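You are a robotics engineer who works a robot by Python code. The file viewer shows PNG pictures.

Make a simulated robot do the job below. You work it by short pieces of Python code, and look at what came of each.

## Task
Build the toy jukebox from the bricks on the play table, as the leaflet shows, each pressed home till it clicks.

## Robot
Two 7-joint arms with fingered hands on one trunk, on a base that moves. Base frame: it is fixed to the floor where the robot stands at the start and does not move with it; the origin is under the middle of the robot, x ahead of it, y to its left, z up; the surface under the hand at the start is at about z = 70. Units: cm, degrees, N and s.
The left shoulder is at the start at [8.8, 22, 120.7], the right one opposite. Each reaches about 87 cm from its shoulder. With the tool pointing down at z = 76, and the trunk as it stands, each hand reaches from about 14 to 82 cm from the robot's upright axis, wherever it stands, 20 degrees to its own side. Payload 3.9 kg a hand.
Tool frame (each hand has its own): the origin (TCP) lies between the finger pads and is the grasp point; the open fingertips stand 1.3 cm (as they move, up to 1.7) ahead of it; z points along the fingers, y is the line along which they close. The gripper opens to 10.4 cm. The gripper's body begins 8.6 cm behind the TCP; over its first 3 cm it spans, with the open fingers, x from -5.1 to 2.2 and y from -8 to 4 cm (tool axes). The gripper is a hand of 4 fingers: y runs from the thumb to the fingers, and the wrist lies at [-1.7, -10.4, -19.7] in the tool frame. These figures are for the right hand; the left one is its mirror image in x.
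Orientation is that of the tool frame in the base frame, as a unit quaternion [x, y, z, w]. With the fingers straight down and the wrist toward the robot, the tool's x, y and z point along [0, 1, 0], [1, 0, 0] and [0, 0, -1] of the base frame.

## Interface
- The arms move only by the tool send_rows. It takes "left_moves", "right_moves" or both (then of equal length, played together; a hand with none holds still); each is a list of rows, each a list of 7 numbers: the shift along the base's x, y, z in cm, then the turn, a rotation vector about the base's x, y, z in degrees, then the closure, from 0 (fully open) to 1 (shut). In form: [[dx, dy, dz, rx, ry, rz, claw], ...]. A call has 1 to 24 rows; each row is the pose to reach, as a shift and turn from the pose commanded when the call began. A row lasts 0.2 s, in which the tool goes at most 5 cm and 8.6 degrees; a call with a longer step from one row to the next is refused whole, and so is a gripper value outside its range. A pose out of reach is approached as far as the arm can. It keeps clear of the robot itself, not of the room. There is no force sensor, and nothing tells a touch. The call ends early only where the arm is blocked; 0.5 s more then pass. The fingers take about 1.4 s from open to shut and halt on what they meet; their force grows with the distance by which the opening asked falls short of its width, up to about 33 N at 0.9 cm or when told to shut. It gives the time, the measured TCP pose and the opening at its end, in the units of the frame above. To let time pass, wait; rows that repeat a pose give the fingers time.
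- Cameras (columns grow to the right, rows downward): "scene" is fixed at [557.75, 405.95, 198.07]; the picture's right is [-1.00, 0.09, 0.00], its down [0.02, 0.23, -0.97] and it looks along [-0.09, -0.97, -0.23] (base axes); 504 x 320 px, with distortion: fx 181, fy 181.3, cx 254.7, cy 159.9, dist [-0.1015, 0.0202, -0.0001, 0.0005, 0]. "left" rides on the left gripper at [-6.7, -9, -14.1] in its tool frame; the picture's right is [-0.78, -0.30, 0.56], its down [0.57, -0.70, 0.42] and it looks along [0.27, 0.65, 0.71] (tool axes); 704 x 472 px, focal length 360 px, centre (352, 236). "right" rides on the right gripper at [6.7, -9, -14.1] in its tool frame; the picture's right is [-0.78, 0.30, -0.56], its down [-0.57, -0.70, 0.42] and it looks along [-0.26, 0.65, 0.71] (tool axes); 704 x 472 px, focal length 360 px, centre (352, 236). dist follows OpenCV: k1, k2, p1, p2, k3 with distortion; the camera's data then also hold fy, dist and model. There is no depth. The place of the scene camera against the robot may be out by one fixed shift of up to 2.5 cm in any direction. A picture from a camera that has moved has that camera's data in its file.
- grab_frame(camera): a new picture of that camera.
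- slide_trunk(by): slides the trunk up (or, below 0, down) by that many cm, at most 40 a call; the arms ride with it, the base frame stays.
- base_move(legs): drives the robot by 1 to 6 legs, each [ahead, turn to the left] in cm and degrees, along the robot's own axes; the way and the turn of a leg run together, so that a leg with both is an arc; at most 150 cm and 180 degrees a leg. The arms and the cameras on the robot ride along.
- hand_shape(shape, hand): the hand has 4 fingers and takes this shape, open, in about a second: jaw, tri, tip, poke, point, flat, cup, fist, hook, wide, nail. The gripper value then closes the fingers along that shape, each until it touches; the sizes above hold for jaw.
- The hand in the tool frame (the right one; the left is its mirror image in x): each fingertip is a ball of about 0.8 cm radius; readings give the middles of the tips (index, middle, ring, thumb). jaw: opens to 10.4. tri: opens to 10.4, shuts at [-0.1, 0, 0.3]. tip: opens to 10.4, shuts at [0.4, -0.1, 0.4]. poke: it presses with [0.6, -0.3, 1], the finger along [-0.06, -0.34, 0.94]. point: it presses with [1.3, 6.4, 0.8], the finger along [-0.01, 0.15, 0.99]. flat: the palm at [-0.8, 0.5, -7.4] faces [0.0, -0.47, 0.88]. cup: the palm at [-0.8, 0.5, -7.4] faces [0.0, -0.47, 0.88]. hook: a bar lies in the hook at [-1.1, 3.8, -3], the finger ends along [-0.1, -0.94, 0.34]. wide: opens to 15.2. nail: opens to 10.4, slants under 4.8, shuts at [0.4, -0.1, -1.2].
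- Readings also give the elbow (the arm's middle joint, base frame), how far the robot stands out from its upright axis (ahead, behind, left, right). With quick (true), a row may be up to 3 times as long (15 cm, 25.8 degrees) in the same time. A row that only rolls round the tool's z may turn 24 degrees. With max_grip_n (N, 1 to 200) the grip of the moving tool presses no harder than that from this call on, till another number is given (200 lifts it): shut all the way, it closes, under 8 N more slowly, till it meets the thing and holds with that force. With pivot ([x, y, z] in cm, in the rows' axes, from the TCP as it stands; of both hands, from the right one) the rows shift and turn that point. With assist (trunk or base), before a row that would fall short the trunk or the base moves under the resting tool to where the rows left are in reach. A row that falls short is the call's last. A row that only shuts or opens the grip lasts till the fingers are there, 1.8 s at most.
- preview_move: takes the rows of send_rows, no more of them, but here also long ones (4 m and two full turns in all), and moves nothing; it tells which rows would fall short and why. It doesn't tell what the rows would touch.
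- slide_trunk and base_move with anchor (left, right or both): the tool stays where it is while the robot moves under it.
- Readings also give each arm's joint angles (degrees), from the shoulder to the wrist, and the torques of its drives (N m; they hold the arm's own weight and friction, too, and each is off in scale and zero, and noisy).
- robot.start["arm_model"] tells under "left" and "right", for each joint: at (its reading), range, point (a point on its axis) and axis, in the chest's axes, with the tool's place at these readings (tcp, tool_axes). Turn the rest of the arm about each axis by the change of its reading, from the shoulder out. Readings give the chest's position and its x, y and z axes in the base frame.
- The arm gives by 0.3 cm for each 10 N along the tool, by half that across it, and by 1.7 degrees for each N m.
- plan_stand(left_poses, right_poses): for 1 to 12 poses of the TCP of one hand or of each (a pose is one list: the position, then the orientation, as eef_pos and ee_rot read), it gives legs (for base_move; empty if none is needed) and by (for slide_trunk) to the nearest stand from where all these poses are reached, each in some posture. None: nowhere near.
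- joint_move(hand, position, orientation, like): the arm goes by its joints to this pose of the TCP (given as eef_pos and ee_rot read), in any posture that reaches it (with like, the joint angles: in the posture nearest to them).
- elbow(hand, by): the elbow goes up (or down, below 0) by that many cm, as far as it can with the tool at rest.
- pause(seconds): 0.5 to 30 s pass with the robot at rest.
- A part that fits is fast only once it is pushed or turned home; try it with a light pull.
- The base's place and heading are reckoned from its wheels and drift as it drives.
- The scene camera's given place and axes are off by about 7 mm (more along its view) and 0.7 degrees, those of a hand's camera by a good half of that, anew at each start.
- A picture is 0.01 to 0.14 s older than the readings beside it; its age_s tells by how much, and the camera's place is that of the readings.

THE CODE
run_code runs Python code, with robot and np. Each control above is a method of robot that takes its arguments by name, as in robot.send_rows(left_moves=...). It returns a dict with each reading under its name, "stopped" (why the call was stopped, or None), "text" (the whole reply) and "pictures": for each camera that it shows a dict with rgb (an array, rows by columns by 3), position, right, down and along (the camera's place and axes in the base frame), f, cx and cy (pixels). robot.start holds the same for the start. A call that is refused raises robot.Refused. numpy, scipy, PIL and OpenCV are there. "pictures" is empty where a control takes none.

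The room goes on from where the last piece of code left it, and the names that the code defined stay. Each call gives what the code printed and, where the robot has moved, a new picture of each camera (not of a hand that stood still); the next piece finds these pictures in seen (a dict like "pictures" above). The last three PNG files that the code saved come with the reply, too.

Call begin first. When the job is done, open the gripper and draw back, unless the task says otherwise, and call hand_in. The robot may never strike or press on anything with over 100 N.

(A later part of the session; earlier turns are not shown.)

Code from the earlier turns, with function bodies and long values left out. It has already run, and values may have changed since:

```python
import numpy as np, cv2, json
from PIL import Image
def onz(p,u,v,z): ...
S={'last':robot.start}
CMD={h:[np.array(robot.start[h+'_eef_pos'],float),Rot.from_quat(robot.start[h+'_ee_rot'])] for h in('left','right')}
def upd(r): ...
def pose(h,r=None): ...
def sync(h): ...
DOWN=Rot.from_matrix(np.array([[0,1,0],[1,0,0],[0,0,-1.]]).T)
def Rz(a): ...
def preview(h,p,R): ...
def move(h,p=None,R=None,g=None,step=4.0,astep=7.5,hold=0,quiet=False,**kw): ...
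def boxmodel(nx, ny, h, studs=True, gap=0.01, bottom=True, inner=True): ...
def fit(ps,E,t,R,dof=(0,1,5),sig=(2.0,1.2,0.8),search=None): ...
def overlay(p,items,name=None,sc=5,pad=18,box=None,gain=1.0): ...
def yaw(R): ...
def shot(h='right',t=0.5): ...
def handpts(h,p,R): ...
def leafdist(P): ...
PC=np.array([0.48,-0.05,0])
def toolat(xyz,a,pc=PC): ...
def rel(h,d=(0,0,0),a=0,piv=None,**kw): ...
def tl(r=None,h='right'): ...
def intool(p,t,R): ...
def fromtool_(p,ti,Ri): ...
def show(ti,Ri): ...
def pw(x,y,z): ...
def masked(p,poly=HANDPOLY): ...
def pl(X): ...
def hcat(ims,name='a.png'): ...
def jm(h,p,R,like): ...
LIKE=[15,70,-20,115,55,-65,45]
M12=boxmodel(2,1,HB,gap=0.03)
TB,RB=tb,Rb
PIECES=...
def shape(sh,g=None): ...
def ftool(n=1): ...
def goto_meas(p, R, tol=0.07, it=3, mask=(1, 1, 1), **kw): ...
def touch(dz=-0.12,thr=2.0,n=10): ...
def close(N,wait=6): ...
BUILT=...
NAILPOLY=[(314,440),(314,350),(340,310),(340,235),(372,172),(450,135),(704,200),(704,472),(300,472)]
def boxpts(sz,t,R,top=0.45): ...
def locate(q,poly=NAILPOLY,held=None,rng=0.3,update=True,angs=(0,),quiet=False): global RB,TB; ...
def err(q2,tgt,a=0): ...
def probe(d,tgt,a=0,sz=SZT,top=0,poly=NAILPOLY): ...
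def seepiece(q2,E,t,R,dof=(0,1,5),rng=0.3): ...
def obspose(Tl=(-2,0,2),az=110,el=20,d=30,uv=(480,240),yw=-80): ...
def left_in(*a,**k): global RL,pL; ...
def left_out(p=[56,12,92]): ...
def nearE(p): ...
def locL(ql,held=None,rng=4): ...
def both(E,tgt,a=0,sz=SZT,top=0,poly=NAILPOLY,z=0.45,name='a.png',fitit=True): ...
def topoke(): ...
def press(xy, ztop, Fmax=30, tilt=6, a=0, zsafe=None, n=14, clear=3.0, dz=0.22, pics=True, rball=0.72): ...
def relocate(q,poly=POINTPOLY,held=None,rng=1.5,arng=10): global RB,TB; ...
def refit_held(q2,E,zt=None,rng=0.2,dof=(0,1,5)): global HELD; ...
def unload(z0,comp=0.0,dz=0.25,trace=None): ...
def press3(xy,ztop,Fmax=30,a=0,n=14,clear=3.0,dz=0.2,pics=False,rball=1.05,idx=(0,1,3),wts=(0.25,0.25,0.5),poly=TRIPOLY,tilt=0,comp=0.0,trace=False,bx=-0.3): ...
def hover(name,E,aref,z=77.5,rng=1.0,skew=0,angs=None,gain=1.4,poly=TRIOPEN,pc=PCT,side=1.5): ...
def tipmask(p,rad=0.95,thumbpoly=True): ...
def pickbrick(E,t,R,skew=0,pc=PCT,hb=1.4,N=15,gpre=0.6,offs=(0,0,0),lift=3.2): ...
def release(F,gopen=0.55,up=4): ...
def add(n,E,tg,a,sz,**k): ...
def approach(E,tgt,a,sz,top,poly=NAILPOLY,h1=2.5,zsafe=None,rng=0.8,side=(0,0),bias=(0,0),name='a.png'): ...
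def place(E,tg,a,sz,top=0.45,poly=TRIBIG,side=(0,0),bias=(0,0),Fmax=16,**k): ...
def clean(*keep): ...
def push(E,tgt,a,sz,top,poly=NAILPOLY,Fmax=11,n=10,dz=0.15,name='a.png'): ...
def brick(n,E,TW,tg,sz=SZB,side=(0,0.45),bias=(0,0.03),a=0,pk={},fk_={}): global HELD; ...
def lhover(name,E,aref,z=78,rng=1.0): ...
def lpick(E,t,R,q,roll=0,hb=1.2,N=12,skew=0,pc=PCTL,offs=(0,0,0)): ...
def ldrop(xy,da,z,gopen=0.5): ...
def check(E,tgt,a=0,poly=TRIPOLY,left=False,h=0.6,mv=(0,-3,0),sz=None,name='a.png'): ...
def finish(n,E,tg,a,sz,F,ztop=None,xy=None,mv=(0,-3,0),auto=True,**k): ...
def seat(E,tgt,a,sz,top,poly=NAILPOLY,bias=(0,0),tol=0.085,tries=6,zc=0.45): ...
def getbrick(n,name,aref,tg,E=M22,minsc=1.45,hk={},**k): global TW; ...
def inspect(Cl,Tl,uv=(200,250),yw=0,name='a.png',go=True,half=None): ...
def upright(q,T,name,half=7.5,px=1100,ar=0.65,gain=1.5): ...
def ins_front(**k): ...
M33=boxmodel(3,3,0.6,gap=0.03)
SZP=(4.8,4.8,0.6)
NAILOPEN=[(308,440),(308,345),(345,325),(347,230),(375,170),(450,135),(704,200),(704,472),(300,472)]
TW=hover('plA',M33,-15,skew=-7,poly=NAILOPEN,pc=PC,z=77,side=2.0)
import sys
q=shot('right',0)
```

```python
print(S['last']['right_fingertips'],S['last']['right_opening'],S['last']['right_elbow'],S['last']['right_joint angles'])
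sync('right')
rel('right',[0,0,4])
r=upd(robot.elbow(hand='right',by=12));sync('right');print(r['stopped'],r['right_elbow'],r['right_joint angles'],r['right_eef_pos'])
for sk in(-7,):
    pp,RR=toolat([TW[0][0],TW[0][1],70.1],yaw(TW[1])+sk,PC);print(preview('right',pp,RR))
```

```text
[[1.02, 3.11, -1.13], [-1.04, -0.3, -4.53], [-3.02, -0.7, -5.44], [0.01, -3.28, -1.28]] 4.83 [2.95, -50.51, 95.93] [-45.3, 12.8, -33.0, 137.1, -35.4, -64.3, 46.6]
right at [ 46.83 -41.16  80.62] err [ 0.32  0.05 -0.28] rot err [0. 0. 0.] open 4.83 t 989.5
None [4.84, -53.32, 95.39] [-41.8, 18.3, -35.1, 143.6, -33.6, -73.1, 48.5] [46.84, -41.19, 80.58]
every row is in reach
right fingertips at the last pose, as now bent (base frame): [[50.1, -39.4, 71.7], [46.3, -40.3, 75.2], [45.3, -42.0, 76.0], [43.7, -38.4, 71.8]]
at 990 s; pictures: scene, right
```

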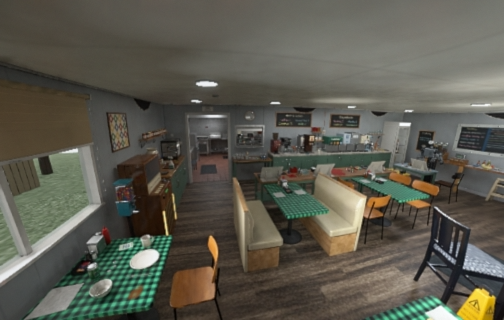

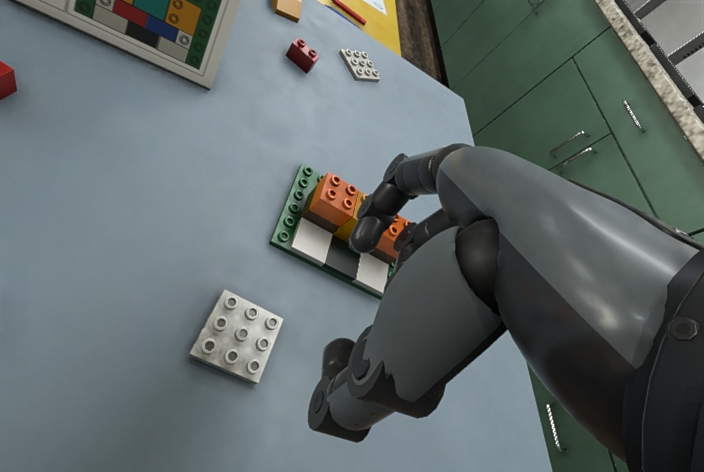

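```python
r=upd(robot.slide_trunk(by=8));sync('right');sync('left');print(r['stopped'],r['right_eef_pos'],r['right_joint angles'],[ (k,r[k]) for k in r if 'chest' in k or 'trunk' in k])
pp,RR=toolat([TW[0][0],TW[0][1],80],yaw(TW[1])-7,PC)
r=jm('right',pp,RR,LIKE)
pp,RR=toolat([TW[0][0],TW[0][1],70.1],yaw(TW[1])-7,PC);print(preview('right',pp,RR))
print([ (k,S['last'][k]) for k in S['last'] if 'chest' in k or 'trunk' in k])
```

```text
None [46.77, -41.22, 88.58] [-41.8, 17.8, -35.0, 143.5, -33.7, -73.3, 48.1] [('trunk travel left (down, up)', [-70.6, 23.4]), ('chest position', [13.58, -24.29, 125.32]), ('chest axes', [[0.9942, 0.108, -0.0001], [-0.108, 0.9942, -0.0001], [0.0001, 0.0001, 1.0]])]
right None [46.83, -39.2, 80.09] [6.7, 63.8, -78.7, 132.8, -18.3, -83.2, 113.2] [29.05, -69.73, 110.43]
every row is in reach
right fingertips at the last pose, as now bent (base frame): [[50.2, -39.4, 71.1], [46.3, -40.3, 74.6], [45.4, -42.0, 75.4], [43.8, -38.3, 71.2]]
[('trunk travel left (down, up)', [-70.6, 23.4]), ('chest position', [13.52, -24.25, 125.44]), ('chest axes', [[0.9942, 0.1079, 0.0001], [-0.1079, 0.9942, -0.0001], [-0.0002, 0.0001, 1.0]])]
at 994 s; pictures: scene, right, left
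```

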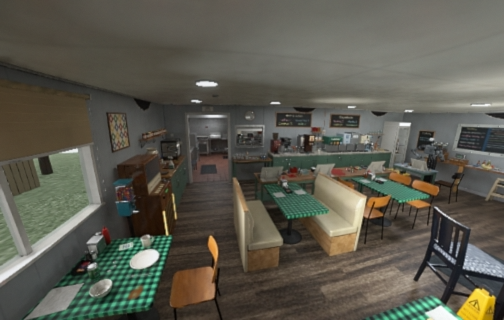

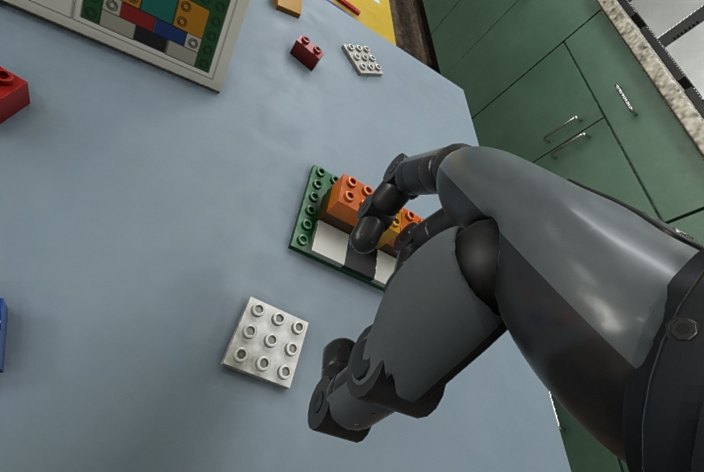

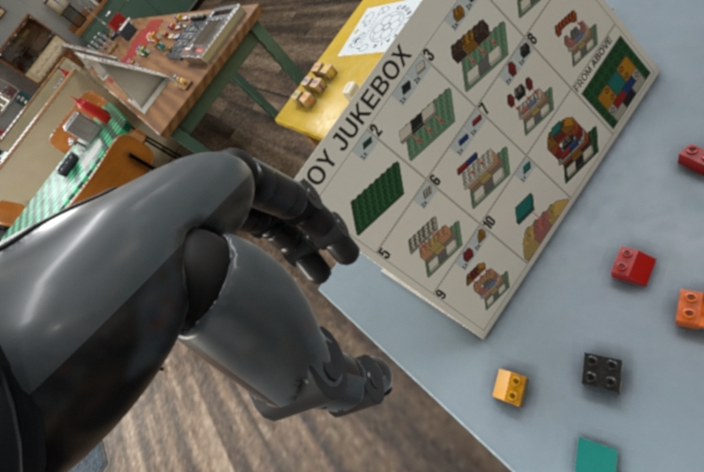

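```python
ims=[]
for g in(0.35,0.42,0.47,0.50,0.53,0.56,0.60):
    move('right',g=g,quiet=True,hold=4,max_grip_n=200);r=S['last'];T=np.array(r['right_fingertips'])
    print(g,r['right_opening'],T[0],T[3],'d',round(np.linalg.norm((T[0]-T[3])[:2]),2),'ang',round(np.degrees(np.arctan2(T[0][0]-T[3][0],T[0][1]-T[3][1])),1))
    if g in(0.42,0.5,0.56):
        q=shot(t=0);ims.append(cv2.resize(255*(q['rgb'][170:450,280:440]/255.)**0.6,None,fx=2.5,fy=2.5,interpolation=cv2.INTER_CUBIC).clip(0,255).astype(np.uint8))
hcat(ims,'a.png')
```

```text
0.35 6.8 [1.09 3.95 0.22] [-0.01 -4.3   0.04] d 8.32 ang 7.6
0.42 6.03 [ 0.99  3.7  -0.42] [-0.01 -3.95 -0.47] d 7.72 ang 7.4
0.47 5.51 [ 1.01  3.41 -0.73] [-0.07 -3.55 -0.81] d 7.04 ang 8.8
0.5 5.18 [ 0.95  3.34 -0.89] [ 0.08 -3.42 -0.98] d 6.82 ang 7.3
0.53 4.85 [ 0.99  3.1  -1.19] [-0.04 -3.31 -1.24] d 6.49 ang 9.1
0.56 4.56 [ 0.9   2.95 -1.14] [-0.02 -3.11 -1.29] d 6.13 ang 8.6
0.6 4.18 [ 1.    2.77 -1.27] [ 0.02 -2.87 -1.28] d 5.72 ang 9.9
at 1004 s; pictures: scene, right, a.png
```

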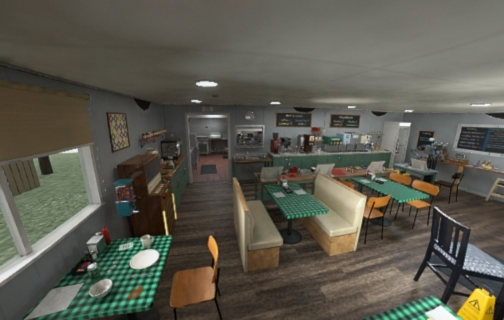

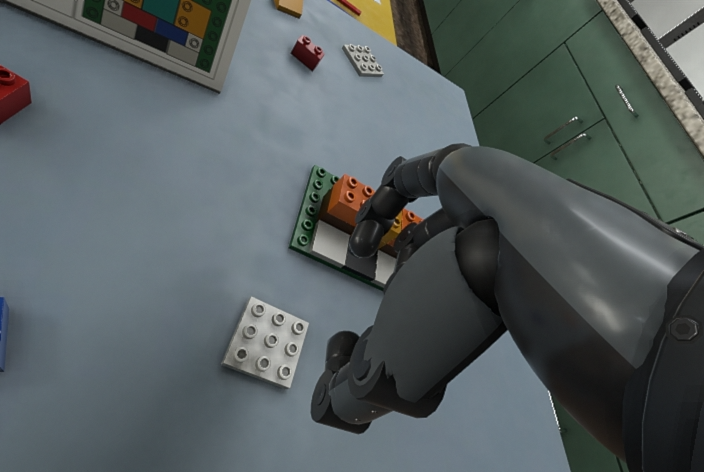

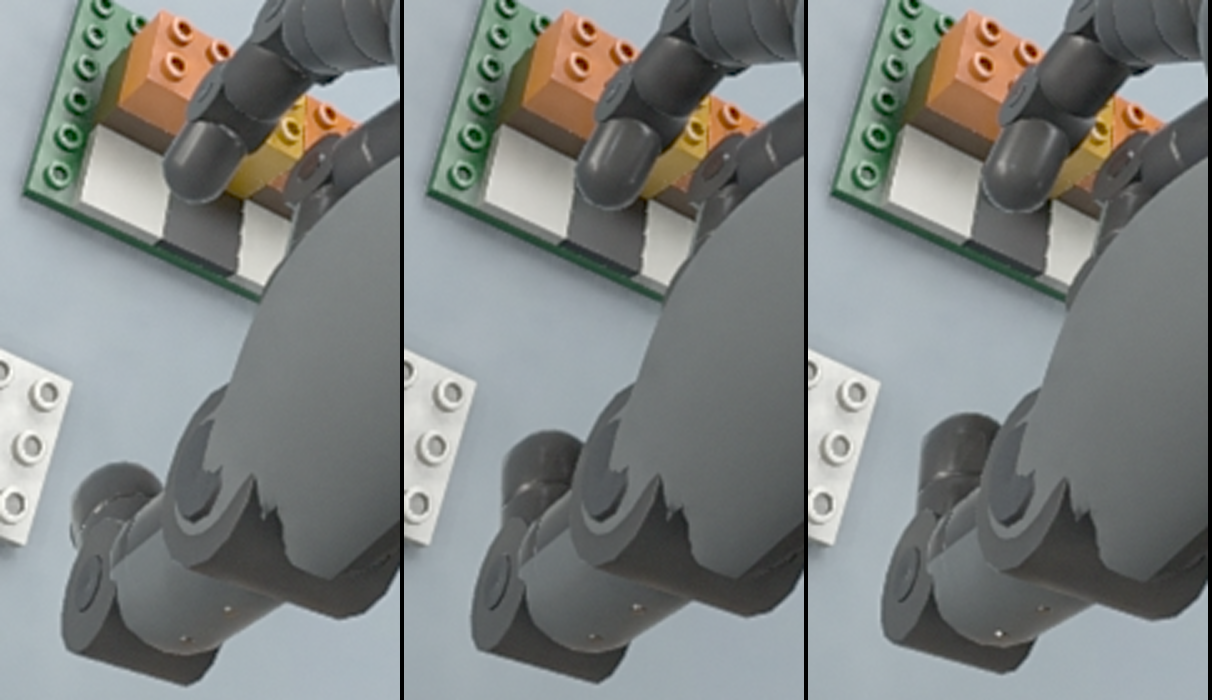

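```python
def pickflat(E,t,R,skew=-9,pc=np.array([0.48,-0.13,0]),up=0.2,N=6,gpre=0.62,z1=70.1,lift=3.2,box=(285,230,400,365),zmax=69.95):
    pp,RR=toolat([t[0],t[1],70.9+(z1-70.1)],yaw(R)+skew,pc)
    off=ftool()[0]-CMD['right'][0]
    move('right',pp-off+[0,0,2.5],RR,quiet=True,step=2);move('right',pp-off,RR,quiet=True,step=1.3)
    q=shot();tipmask(q);t,R,s=fit(q,E,t,R,search=(0.4,0.1,[0]),sig=(1.2,0.8));print('in tool',show(*intool(q,t,R)),round(s,2))
    pp,RR=toolat([t[0],t[1],z1],yaw(R)+skew,pc)
    move('right',CMD['right'][0]+pp-q['ftool'][0],RR,quiet=True,hold=1)
    zt=touch(n=12);print('touch z',zt)
    if zt>zmax:
        rel('right',[0,0,1],quiet=True);q=shot();overlay(q,[(E,t,R)],'a.png',sc=4,box=box,gain=1.4);print('touched too high');return None
    rel('right',[0,0,zt+up-CMD['right'][0][2]-off[2]*1],quiet=True,hold=1)
    goto_meas([0,0,zt+up],RR,mask=(0,0,1),tol=0.06)
    if gpre: move('right',g=gpre,quiet=True,hold=2)
    q0=shot(t=0);tipmask(q0);t,R,s=fit(q0,E,t,R,sig=(1.2,0.8));print('before',show(*intool(q0,t,R)),round(s,2),q0['ftool'][0])
    close(N)
    q1=shot(t=0);tipmask(q1);t1,R1,s=fit(q1,E,t,R,search=(0.3,0.1,[-3,0,3]),sig=(1.2,0.8));print('gripped',show(*intool(q1,t1,R1)),round(s,2))
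    rel('right',[0,0,lift],step=0.8,quiet=True)
    q2=shot();tipmask(q2);ti,Ri=intool(q1,t1,R1);t2,R2,s=fit(q2,E,*fromtool_(q2,ti,Ri),dof=(0,1,5),sig=(1.2,0.8));print('lifted',show(*intool(q2,t2,R2)),round(s,2),tl())
    t3,R3,s=fit(q2,E,t2,R2,dof=range(6),sig=(1.0,0.8));print('6dof  ',show(*intool(q2,t3,R3)),round(s,2))
    hcat([overlay(q,[(E,a,b)],sc=4.5*115/(box[2]-box[0]),box=box,gain=1.4) for q,a,b in((q0,t,R),(q1,t1,R1),(q2,t2,R2))])
    return intool(q2,t2,R2)
move('right',g=0.52,quiet=True,hold=3,max_grip_n=200)
q=masked(shot(),NAILOPEN);t,R,s=fit(q,M33,*TW,search=(0.6,0.1,[-3,0,3]),sig=(1.5,1.0,0.8));print(t,yaw(R),s,S['last']['right_fingertips'],S['last']['right_opening'])
TW=(t,R)
HELD=pickflat(M33,*TW,skew=-9,pc=np.array([0.48,-0.1,0]),gpre=None,z1=70.4,box=(260,210,420,390),lift=1.6)
```

```text
[ 46.97 -38.75  70.  ] -10.65925563203401 1.7425900528307525 [[1.0, 3.0, -1.03], [-1.05, -0.3, -4.56], [-3.02, -0.7, -5.44], [0.0, -3.37, -1.09]] 5.02
in tool pos [ 0.43 -0.07  1.3 ] rot(hand axes fwd,left,up) [ 0.01 -0.1   9.04] 1.56
70.15:0.8 70.12:0.8 70.02:1.1 69.89:0.8 69.86:3.3 
touch z 69.78736470803523
before pos [ 0.58 -0.15 -0.06] rot(hand axes fwd,left,up) [ 0.1  -0.06  8.95] 1.59 [ 46.93 -39.43  69.94]
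closed 4.08 [0.9, 2.74, -1.21] [-0.04, -3.05, -1.33]
gripped pos [ 0.6  -0.14 -0.01] rot(hand axes fwd,left,up) [ 0.05 -0.02  9.53] 1.58
lifted pos [ 0.62 -0.14 -0.01] rot(hand axes fwd,left,up) [ 0.05 -0.02  9.93] 1.48 z 71.52 cmd 71.58 op 4.04 idx [0.98, 2.68, -1.08] th [-0.04, -3.05, -1.33] tq [4.19, 4.77, 3.16, 5.89, -1.25, -0.3, 0.01]
6dof   pos [ 0.6  -0.13  0.01] rot(hand axes fwd,left,up) [-0.25  0.41  9.8 ] 1.49
at 1017 s; pictures: scene, right, a.png
```

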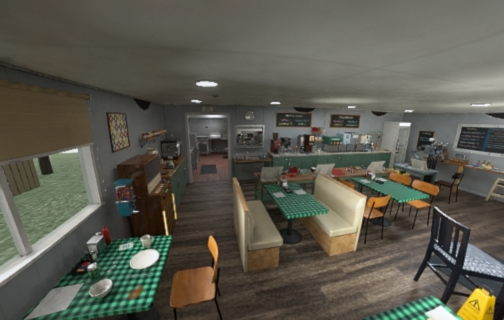

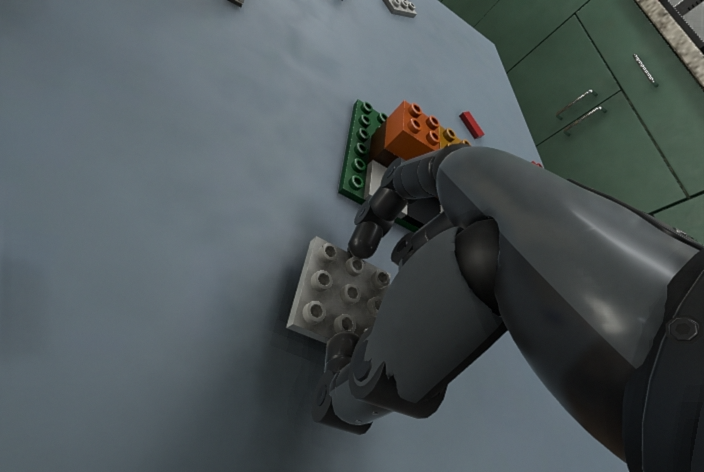

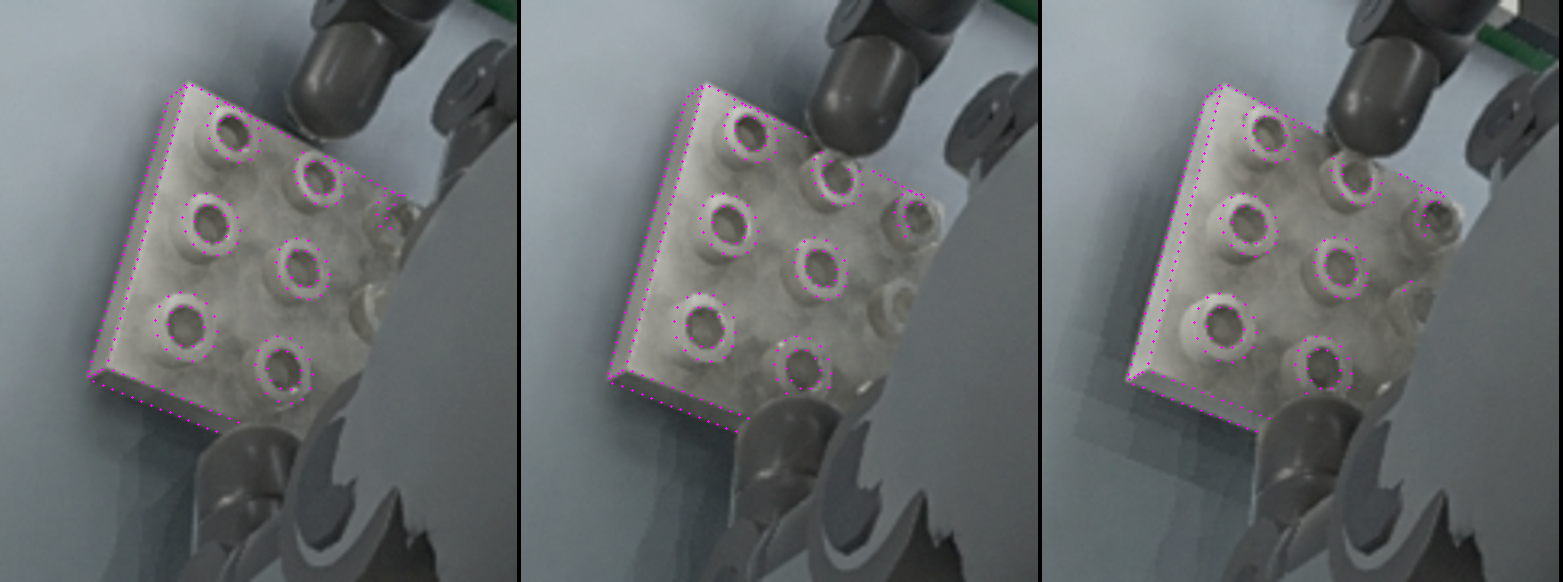

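```python
rel('right',[0,0,2],step=0.8,quiet=True)
tg=(-0.8,-2.4,4.44)
q2=approach(M33,tg,0,SZP,0.45,poly=NAILPOLY)
```

```text
plate d [ 0.73 -0.27  0.03] -1.79 score 1.62 held pos [ 0.64 -0.17 -0.01] rot(hand axes fwd,left,up) [ 0.05 -0.02  9.76] 1.63
err [-0.62  0.2   2.79] [-0.23  0.31  1.47] [10.8, 74.8, -69.9, 119.9, -6.4, -58.2, 109.3]
err [ 0.08 -0.01  1.02] [ 0.25 -0.11  0.43] 1.64
err [-0.02 -0.02  0.92] [-0.23 -0.11 -0.05] 1.65
at 1024 s; pictures: scene, right, a.png
```

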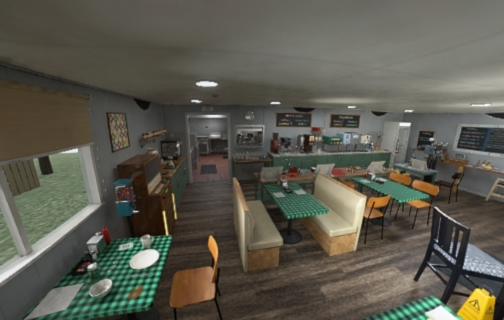

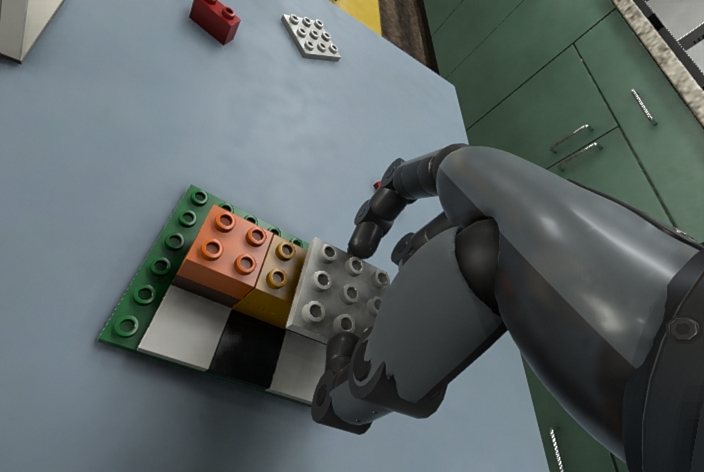

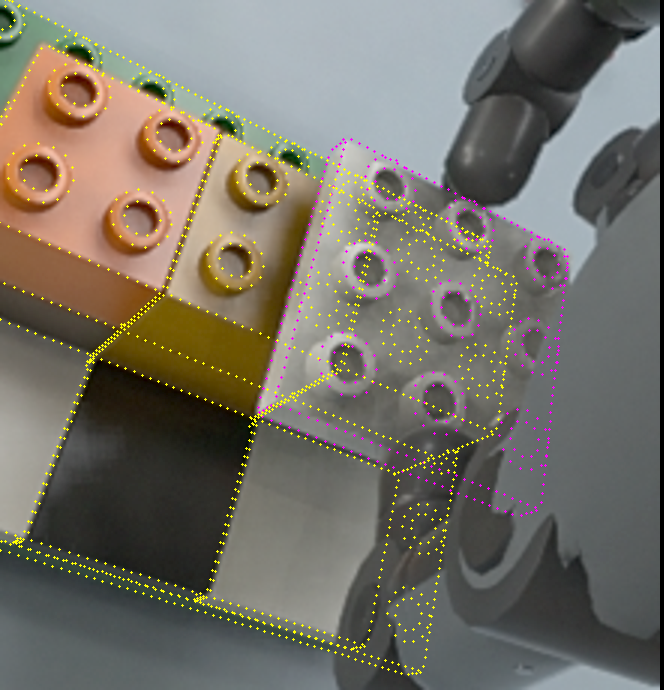

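```python
q2,em,F=seat(M33,tg,0,SZP,0.45,poly=NAILPOLY)
if np.abs(em).max()<0.11:
    q2,F=push(M33,tg,0,SZP,0.45,poly=NAILPOLY,Fmax=9)
    qq=q2.copy();tipmask(qq);e,ea,t,R=err(q2,tg,0);t3,R3,s=fit(qq,M33,t,R,dof=range(6),sig=(1.0,0.8));print(pl(t3)-tg,(RB.inv()*R3).as_rotvec(degrees=True),s)
```

```text
touch: pred [ 0.01 -0.09  0.47] seen [ 0.   -0.12] yaw -0.6 F 2.4 sc 1.62/1.68
held pos [ 0.63 -0.17 -0.01] rot(hand axes fwd,left,up) [ 0.05 -0.01  9.42] 1.67
touch: pred [ 0.07 -0.02  0.38] seen [-0.06  0.02] yaw -0.3 F 2.6 sc 1.63/1.62
8N (+0.06,+0.00,0.33) z0.31 | 10N (+0.06,+0.02,0.27) z0.28 | op 4.09
[-0.01  0.01  0.31] [ 0.36 -1.42  0.36] 1.6792093108897752
at 1031 s; pictures: scene, right, a.png
```

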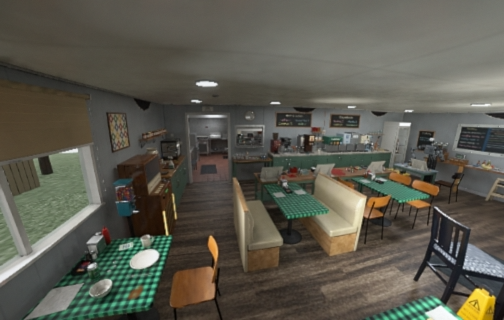

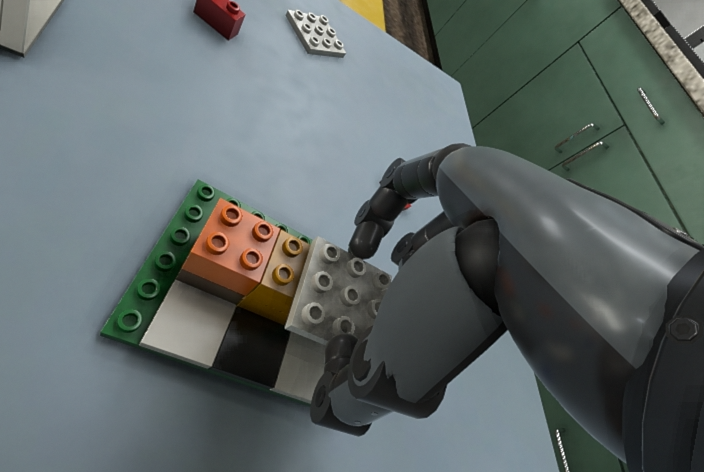

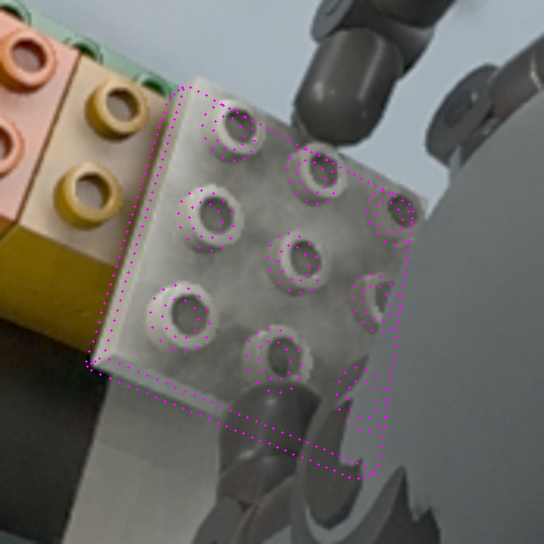

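```python
release(F,gopen=0.5,up=3.5)
q2=locate(shot(),NAILOPEN,rng=0.4,quiet=True,held=None)
t3,R3,s=fit(q2,M33,pw(*tg)+[0,0,0.3],RB,dof=range(6),sig=(1.2,0.8));print(pl(t3)-tg,(RB.inv()*R3).as_rotvec(degrees=True),s,q2['score'])
overlay(q2,[(M33,t3,R3)],'b.png',sc=4,gain=1.4)
if abs((pl(t3)-tg)[:2]).max()<0.15:
    rel('right',[0,0,1.5],quiet=True);shape('tri',0.96)
    add('plR',M33,tg,0,SZP)
    seq=press3((0.15,-2.4),4.44+0.6+0.45,Fmax=32,rball=0.85,bx=-0.3)
    z1,cs=check(M33,tg,0,mv=(0,-3,0),h=0.5,name='c.png')
```

```text
[-0.06  0.03  0.42] [ 0.04 -1.67  0.12] 1.7783580363027247 1.4119319085768374
tri [[0.8, 1.03, 0.33], [-1.08, 1.02, 0.38], [-2.94, -0.7, -5.32], [0.05, -1.11, 0.37]] 0.45
-1N z+0.49 (-0.2,+0.1) | 4N z+0.36 (-0.2,+0.1) | 6N z+0.28 (-0.2,+0.1) | 11N z+0.21 (-0.1,+0.1) | 13N z+0.16 (-0.1,+0.2) | 15N z+0.17 (-0.0,+0.1) | 19N z+0.05 (-0.1,+0.1) | 24N z-0.01 (-0.1,+0.1) | 25N z-0.01 (-0.0,+0.1) | 28N z-0.01 (-0.1,+0.1) | 34N z-0.04 (-0.1,+0.1) | tips [[0.77, 0.89, 0.28], [-1.01, 1.0, 0.41], [-0.01, -1.21, 0.35]] plate moved [-0.08  0.03]
over home 0.01 (1.83); corners FL FR BL BR [-0.03  0.06  0.02  0.11] (1.85) struct 1.66 plate [ 58.8  -46.17] -7.4
at 1057 s; pictures: scene, right, b.png, c.png
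```

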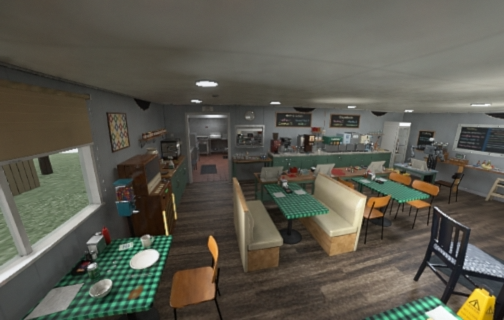

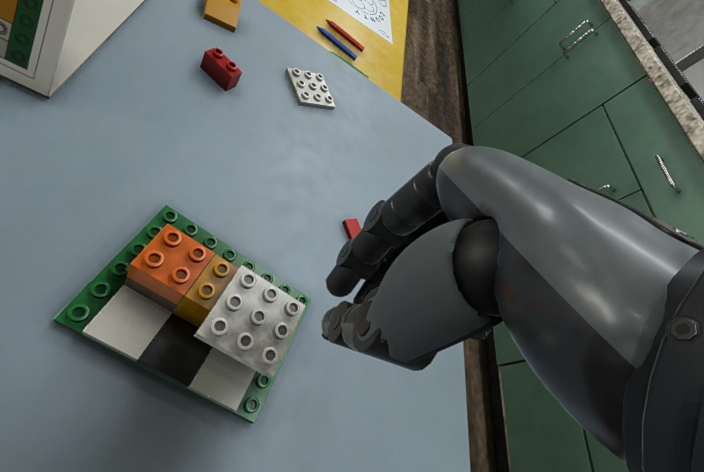

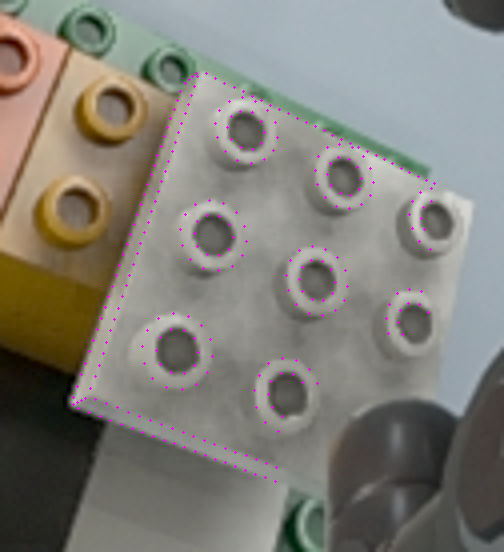

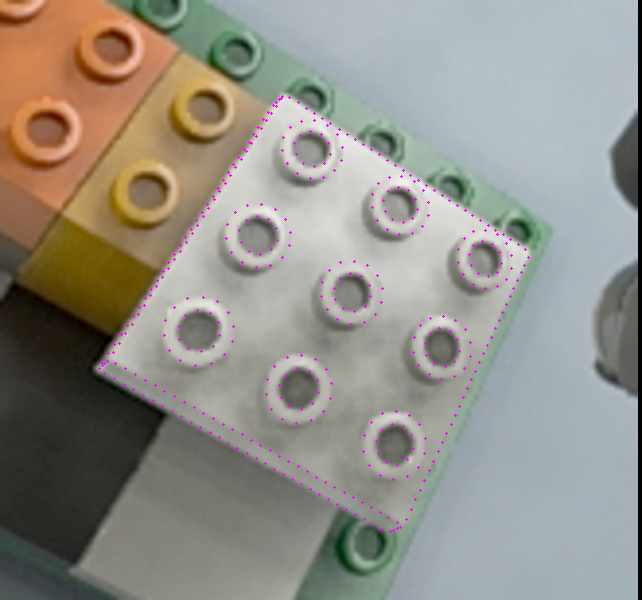

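```python
q=shot(t=0)
for nm,uv,z in(('plB',(310,88),70.8),('red12A',(222,66),71.5),('slB',(222,12),71)):
    print(nm,onz(q,uv,z),PIECES[nm])
rel('right',[0,0,12],quiet=True)
r=upd(robot.slide_trunk(by=-8));sync('right');sync('left');print(r['right_eef_pos'],r['left_eef_pos'],r['chest position'])
shape('nail',0.52)
for a in(31,-59):
    pp,RR=toolat([86.3,-46.2,70],a,PC);print(a,preview('right',pp,RR)[:300],leafdist(handpts('right',pp,RR)))
```

```text
Traceback (most recent call last):
  File "code134", line 3, in <module>
    print(nm,onz(q,uv,z),PIECES[nm])
             ~~~^^^^^^^^
TypeError: onz() missing 1 required positional argument: 'z'
at 1057 s; pictures: none, as the robot has not moved
```

```python
for nm,uv,z in(('plB',(310,88),70.8),('red12A',(222,66),71.5),('slB',(222,12),71)):
    print(nm,onz(q,*uv,z),PIECES[nm])
rel('right',[0,0,12],quiet=True)
r=upd(robot.slide_trunk(by=-8));sync('right');sync('left');print(r['right_eef_pos'],r['left_eef_pos'],r['chest position'])
shape('nail',0.52)
for a in(31,-59):
    pp,RR=toolat([86.3,-46.2,70],a,PC);print(a,preview('right',pp,RR)[:300],leafdist(handpts('right',pp,RR)))
```

```text
plB [ 86.07 -45.54  70.8 ] [ 86.28 -46.23]
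red12A [ 79.57 -37.65  71.5 ] [ 79.72 -37.86]
slB [ 87.49 -34.28  71.  ] [ 88.21 -34.51]
[58.06, -51.55, 84.78] [57.76, 13.96, 94.99] [13.55, -24.22, 117.13]
nail [[1.01, 3.22, -1.13], [-1.1, -0.37, -4.61], [-3.06, -0.69, -5.39], [-0.02, -3.29, -1.12]] 4.96
31 every row is in reach
right fingertips at the last pose, as now bent (base frame): [[88.8, -44.0, 71.0], [86.8, -47.7, 74.5], [87.5, -49.4, 75.3], [83.8, -48.2, 71.1]] 15.588726842288857
-59 every row is in reach
right fingertips at the last pose, as now bent (base frame): [[88.4, -48.6, 71.0], [84.8, -46.6, 74.5], [83.0, -47.4, 75.3], [84.2, -43.6, 71.1]] 8.91013901732369
at 1062 s; pictures: scene, right, left
```

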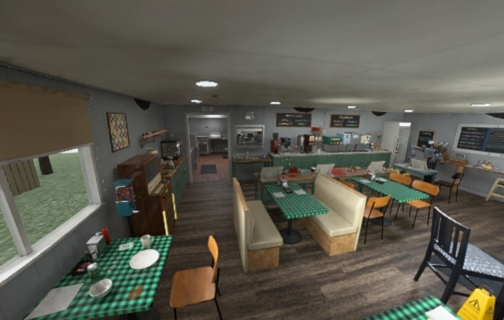

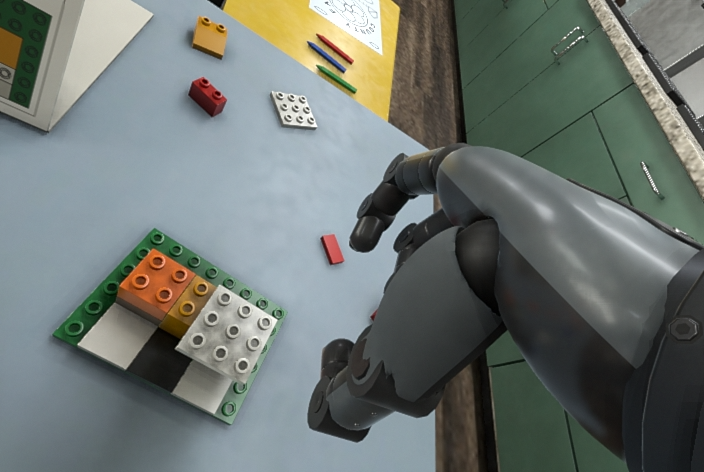

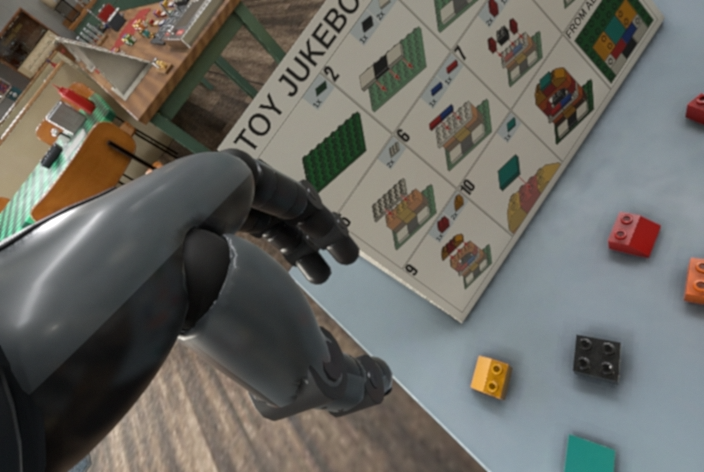

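```python
PIECES['plB']=np.array([86.2,-45.9])
ZSAFE=82
TW=hover('plB',M33,31,skew=-9,poly=NAILOPEN,pc=PC,angs=list(range(-20,21,4)))
```

```text
plB [ 86.6  -45.69  70.  ] 39.3 1.87 [54.7, 54.8, -70.5, 67.0, 84.5, -32.1, -3.6]
at 1066 s; pictures: scene, right, a.png
```

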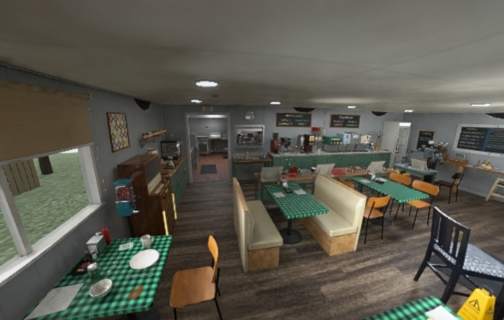

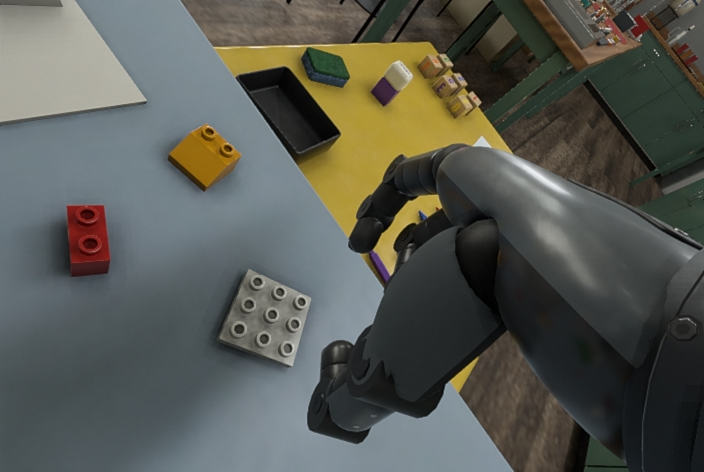

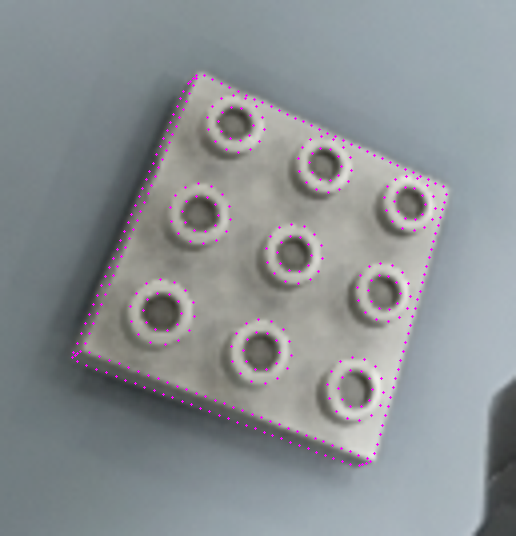

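```python
QFAR=shot(t=0)
t,R,s=fit(QFAR,M12,[*onz(QFAR,90,232,72)[:2],70],Rz(72),search=(0.6,0.15,list(range(-15,16,5))),sig=(1.5,1.0,0.8));print('red12A',t,yaw(R),s);PIECES['red12A']=t[:2]
HELD=pickflat(M33,*TW,skew=-9,pc=np.array([0.48,-0.1,0]),gpre=None,z1=70.4,box=(260,210,420,390),lift=2.4)
```

```text
red12A [ 79.7  -37.64  70.  ] 72.80164326907473 1.8722944615651085
in tool pos [ 0.52 -0.05  1.22] rot(hand axes fwd,left,up) [-0.19 -0.01  8.95] 1.59
70.20:0.9 70.03:0.5 69.95:1.1 69.90:0.2 69.68:2.5 
touch z 69.6768477993952
before pos [ 0.52 -0.12 -0.1 ] rot(hand axes fwd,left,up) [-0.15 -0.05  8.68] 1.63 [ 87.05 -46.14  69.9 ]
closed 4.11 [1.08, 2.7, -1.19] [-0.01, -3.02, -1.34]
gripped pos [ 0.55 -0.13 -0.03] rot(hand axes fwd,left,up) [-0.12  0.03  8.95] 1.62
lifted pos [ 0.56 -0.11 -0.03] rot(hand axes fwd,left,up) [-0.12  0.03  9.19] 1.61 z 72.33 cmd 72.49 op 4.10 idx [1.08, 2.7, -1.19] th [-0.01, -3.02, -1.34] tq [16.87, 8.2, 7.5, 0.36, -0.68, 0.68, 0.0]
6dof   pos [ 0.54 -0.09 -0.  ] rot(hand axes fwd,left,up) [-0.63 -0.02  9.19] 1.62
at 1078 s; pictures: scene, right, a.png
```

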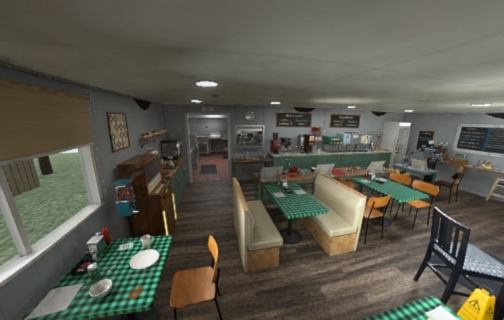

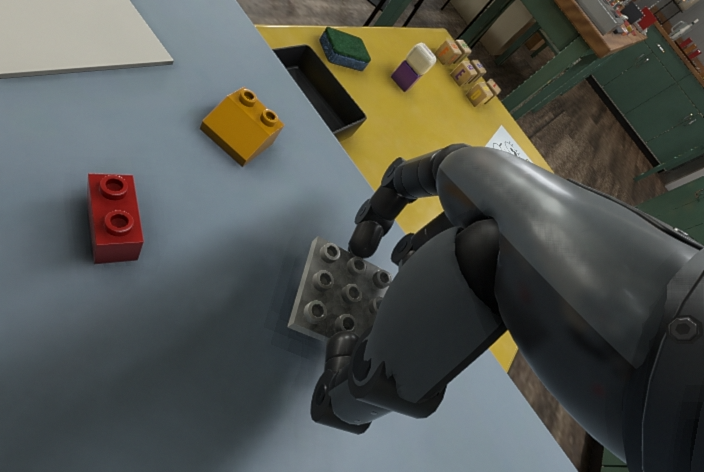

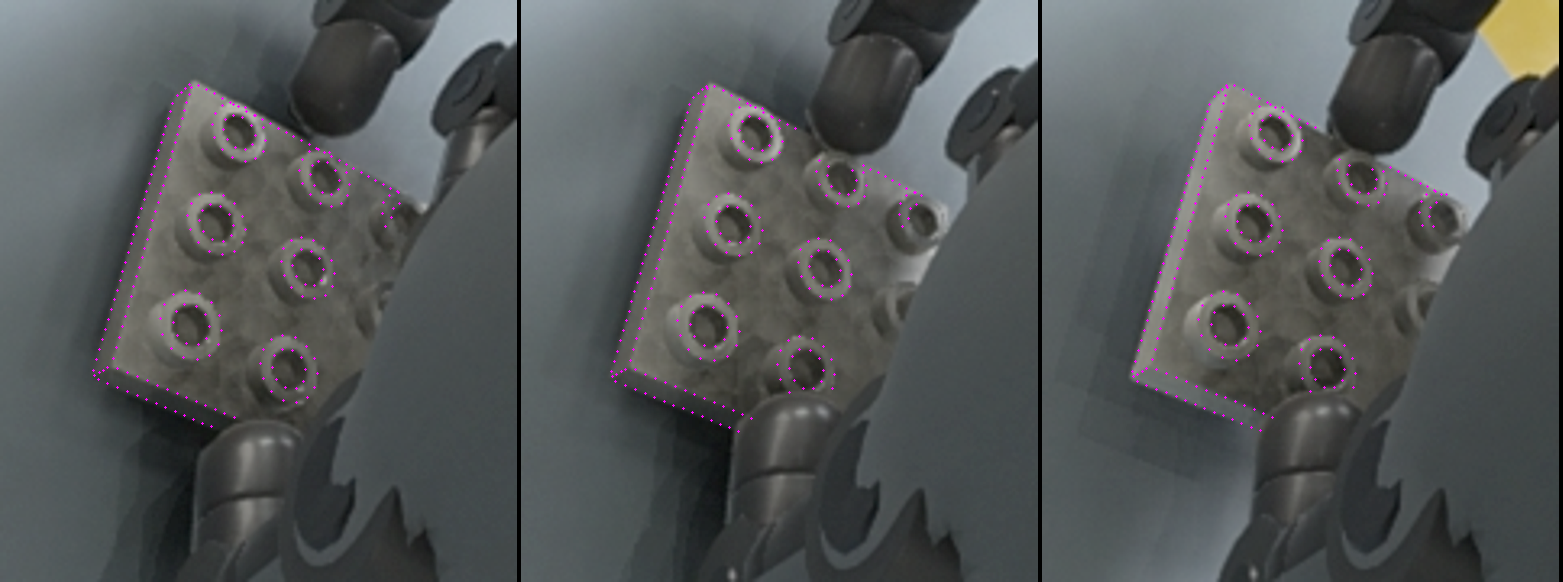

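```python
tg=(-0.8,2.4,4.44)
q2=approach(M33,tg,0,SZP,0.45,poly=NAILPOLY,side=(0,0.2),bias=(0,0.03))
```

```text
plate d [0.13 0.01 0.04] 0.22 score 1.57 held pos [ 0.57 -0.15 -0.03] rot(hand axes fwd,left,up) [-0.12  0.03  9.21] 1.56
err [-0.14  0.29  2.84] [-0.08  0.23 -0.01] [21.5, 76.9, -71.4, 133.1, 4.4, -71.8, 107.6]
err [0.06 0.16 0.95] [-0.08  0.16  0.2 ] 1.67
err [0.02 0.01 0.86] [-0.04 -0.37  0.22] 1.67
at 1086 s; pictures: scene, right, a.png
```

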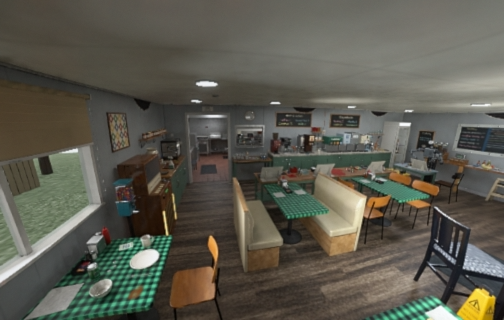

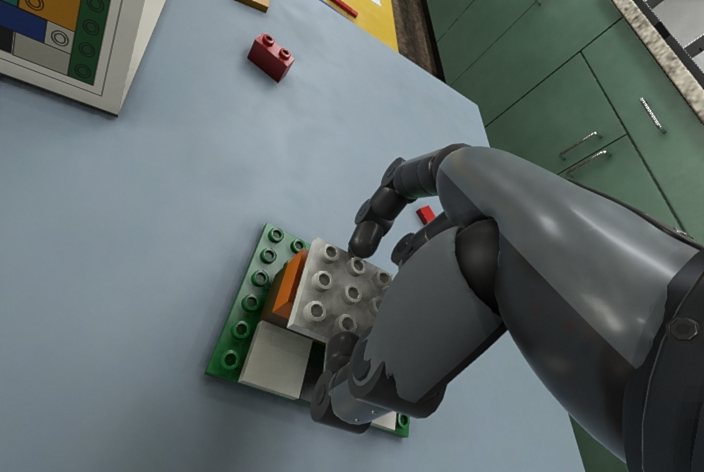

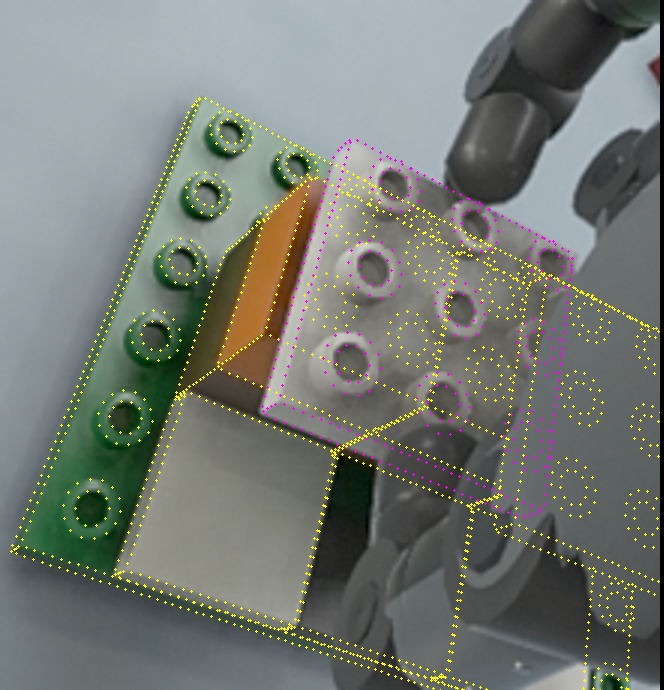

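```python
q2,em,F=seat(M33,tg,0,SZP,0.45,poly=NAILPOLY,bias=(0,0.03))
if np.abs(em).max()<0.11:
    q2,F=push(M33,tg,0,SZP,0.45,poly=NAILPOLY,Fmax=9)
    qq=q2.copy();tipmask(qq);e,ea,t,R=err(q2,tg,0);t3,R3,s=fit(qq,M33,t,R,dof=range(6),sig=(1.0,0.8));print(pl(t3)-tg,(RB.inv()*R3).as_rotvec(degrees=True),s)
```

```text
touch: pred [-0.02  0.08  0.44] seen [-0.    0.07] yaw 0.2 F 3.2 sc 1.69/1.72
5N (-0.02,+0.06,0.40) z0.34 | 8N (-0.01,+0.07,0.36) z0.32 | 10N (+0.01,+0.08,0.28) z0.27 | op 4.19
[0.02 0.03 0.33] [-0.53 -1.25  0.05] 1.7112406322205669
at 1090 s; pictures: scene, right, a.png
```

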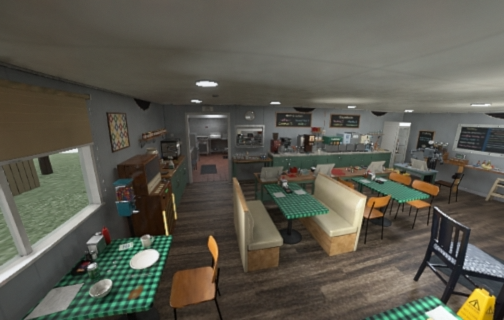

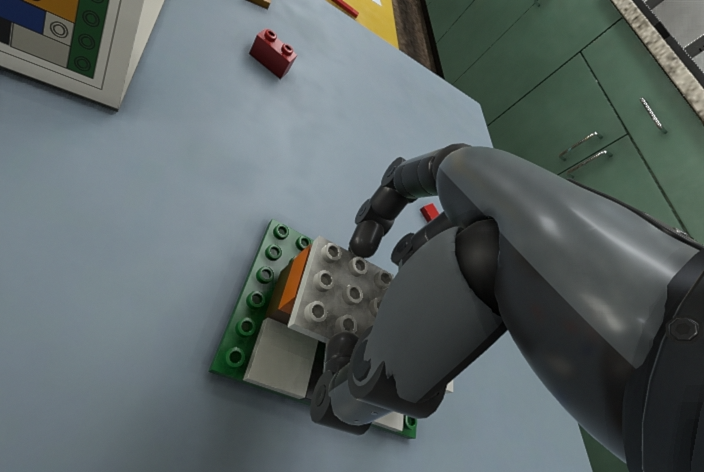

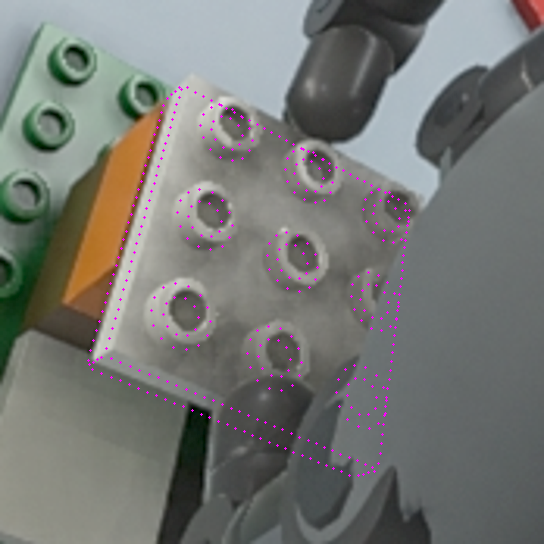

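```python
release(F,gopen=0.5,up=3.5)
q2=locate(shot(),NAILOPEN,rng=0.4,quiet=True,held=None)
t3,R3,s=fit(q2,M33,pw(*tg)+[0,0,0.3],RB,dof=range(6),sig=(1.2,0.8));print(pl(t3)-tg,(RB.inv()*R3).as_rotvec(degrees=True),s,q2['score'])
overlay(q2,[(M33,t3,R3)],'b.png',sc=4,gain=1.4)
if abs((pl(t3)-tg)[:2]).max()<0.15:
    rel('right',[0,0,1.5],quiet=True);shape('tri',0.96)
    add('plL',M33,tg,0,SZP)
    seq=press3((0.15,2.4),4.44+0.6+0.45,Fmax=32,rball=0.85,bx=-0.3)
    z1,cs=check(M33,tg,0,mv=(0,-3,0),h=0.5,name='c.png')
```

```text
[-0.05  0.06  0.38] [-0.2  -1.49  0.11] 1.7581517357456338 1.3038690597232636
tri [[0.78, 1.04, 0.38], [-1.11, 1.0, 0.41], [-3.05, -0.68, -5.41], [0.06, -1.08, 0.22]] 0.3
2N z+0.42 (-0.2,-0.0) | 6N z+0.36 (-0.2,-0.0) | 8N z+0.31 (-0.2,-0.0) | 11N z+0.26 (-0.1,-0.0) | 16N z+0.16 (-0.1,+0.0) | 17N z+0.15 (-0.1,-0.0) | 20N z+0.02 (-0.1,-0.1) | 22N z-0.05 (-0.1,-0.1) | 25N z-0.07 (-0.2,-0.1) | 31N z-0.09 (-0.2,-0.1) | 34N z-0.02 (-0.2,-0.0) | tips [[0.85, 0.89, 0.29], [-1.04, 0.85, 0.3], [0.02, -1.15, 0.3]] plate moved [0.02 0.22]
over home -0.04 (1.80); corners FL FR BL BR [-0.08  0.02 -0.08  0.01] (1.83) struct 1.72 plate [ 58.87 -46.07] -7.6
at 1115 s; pictures: scene, right, b.png, c.png
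```

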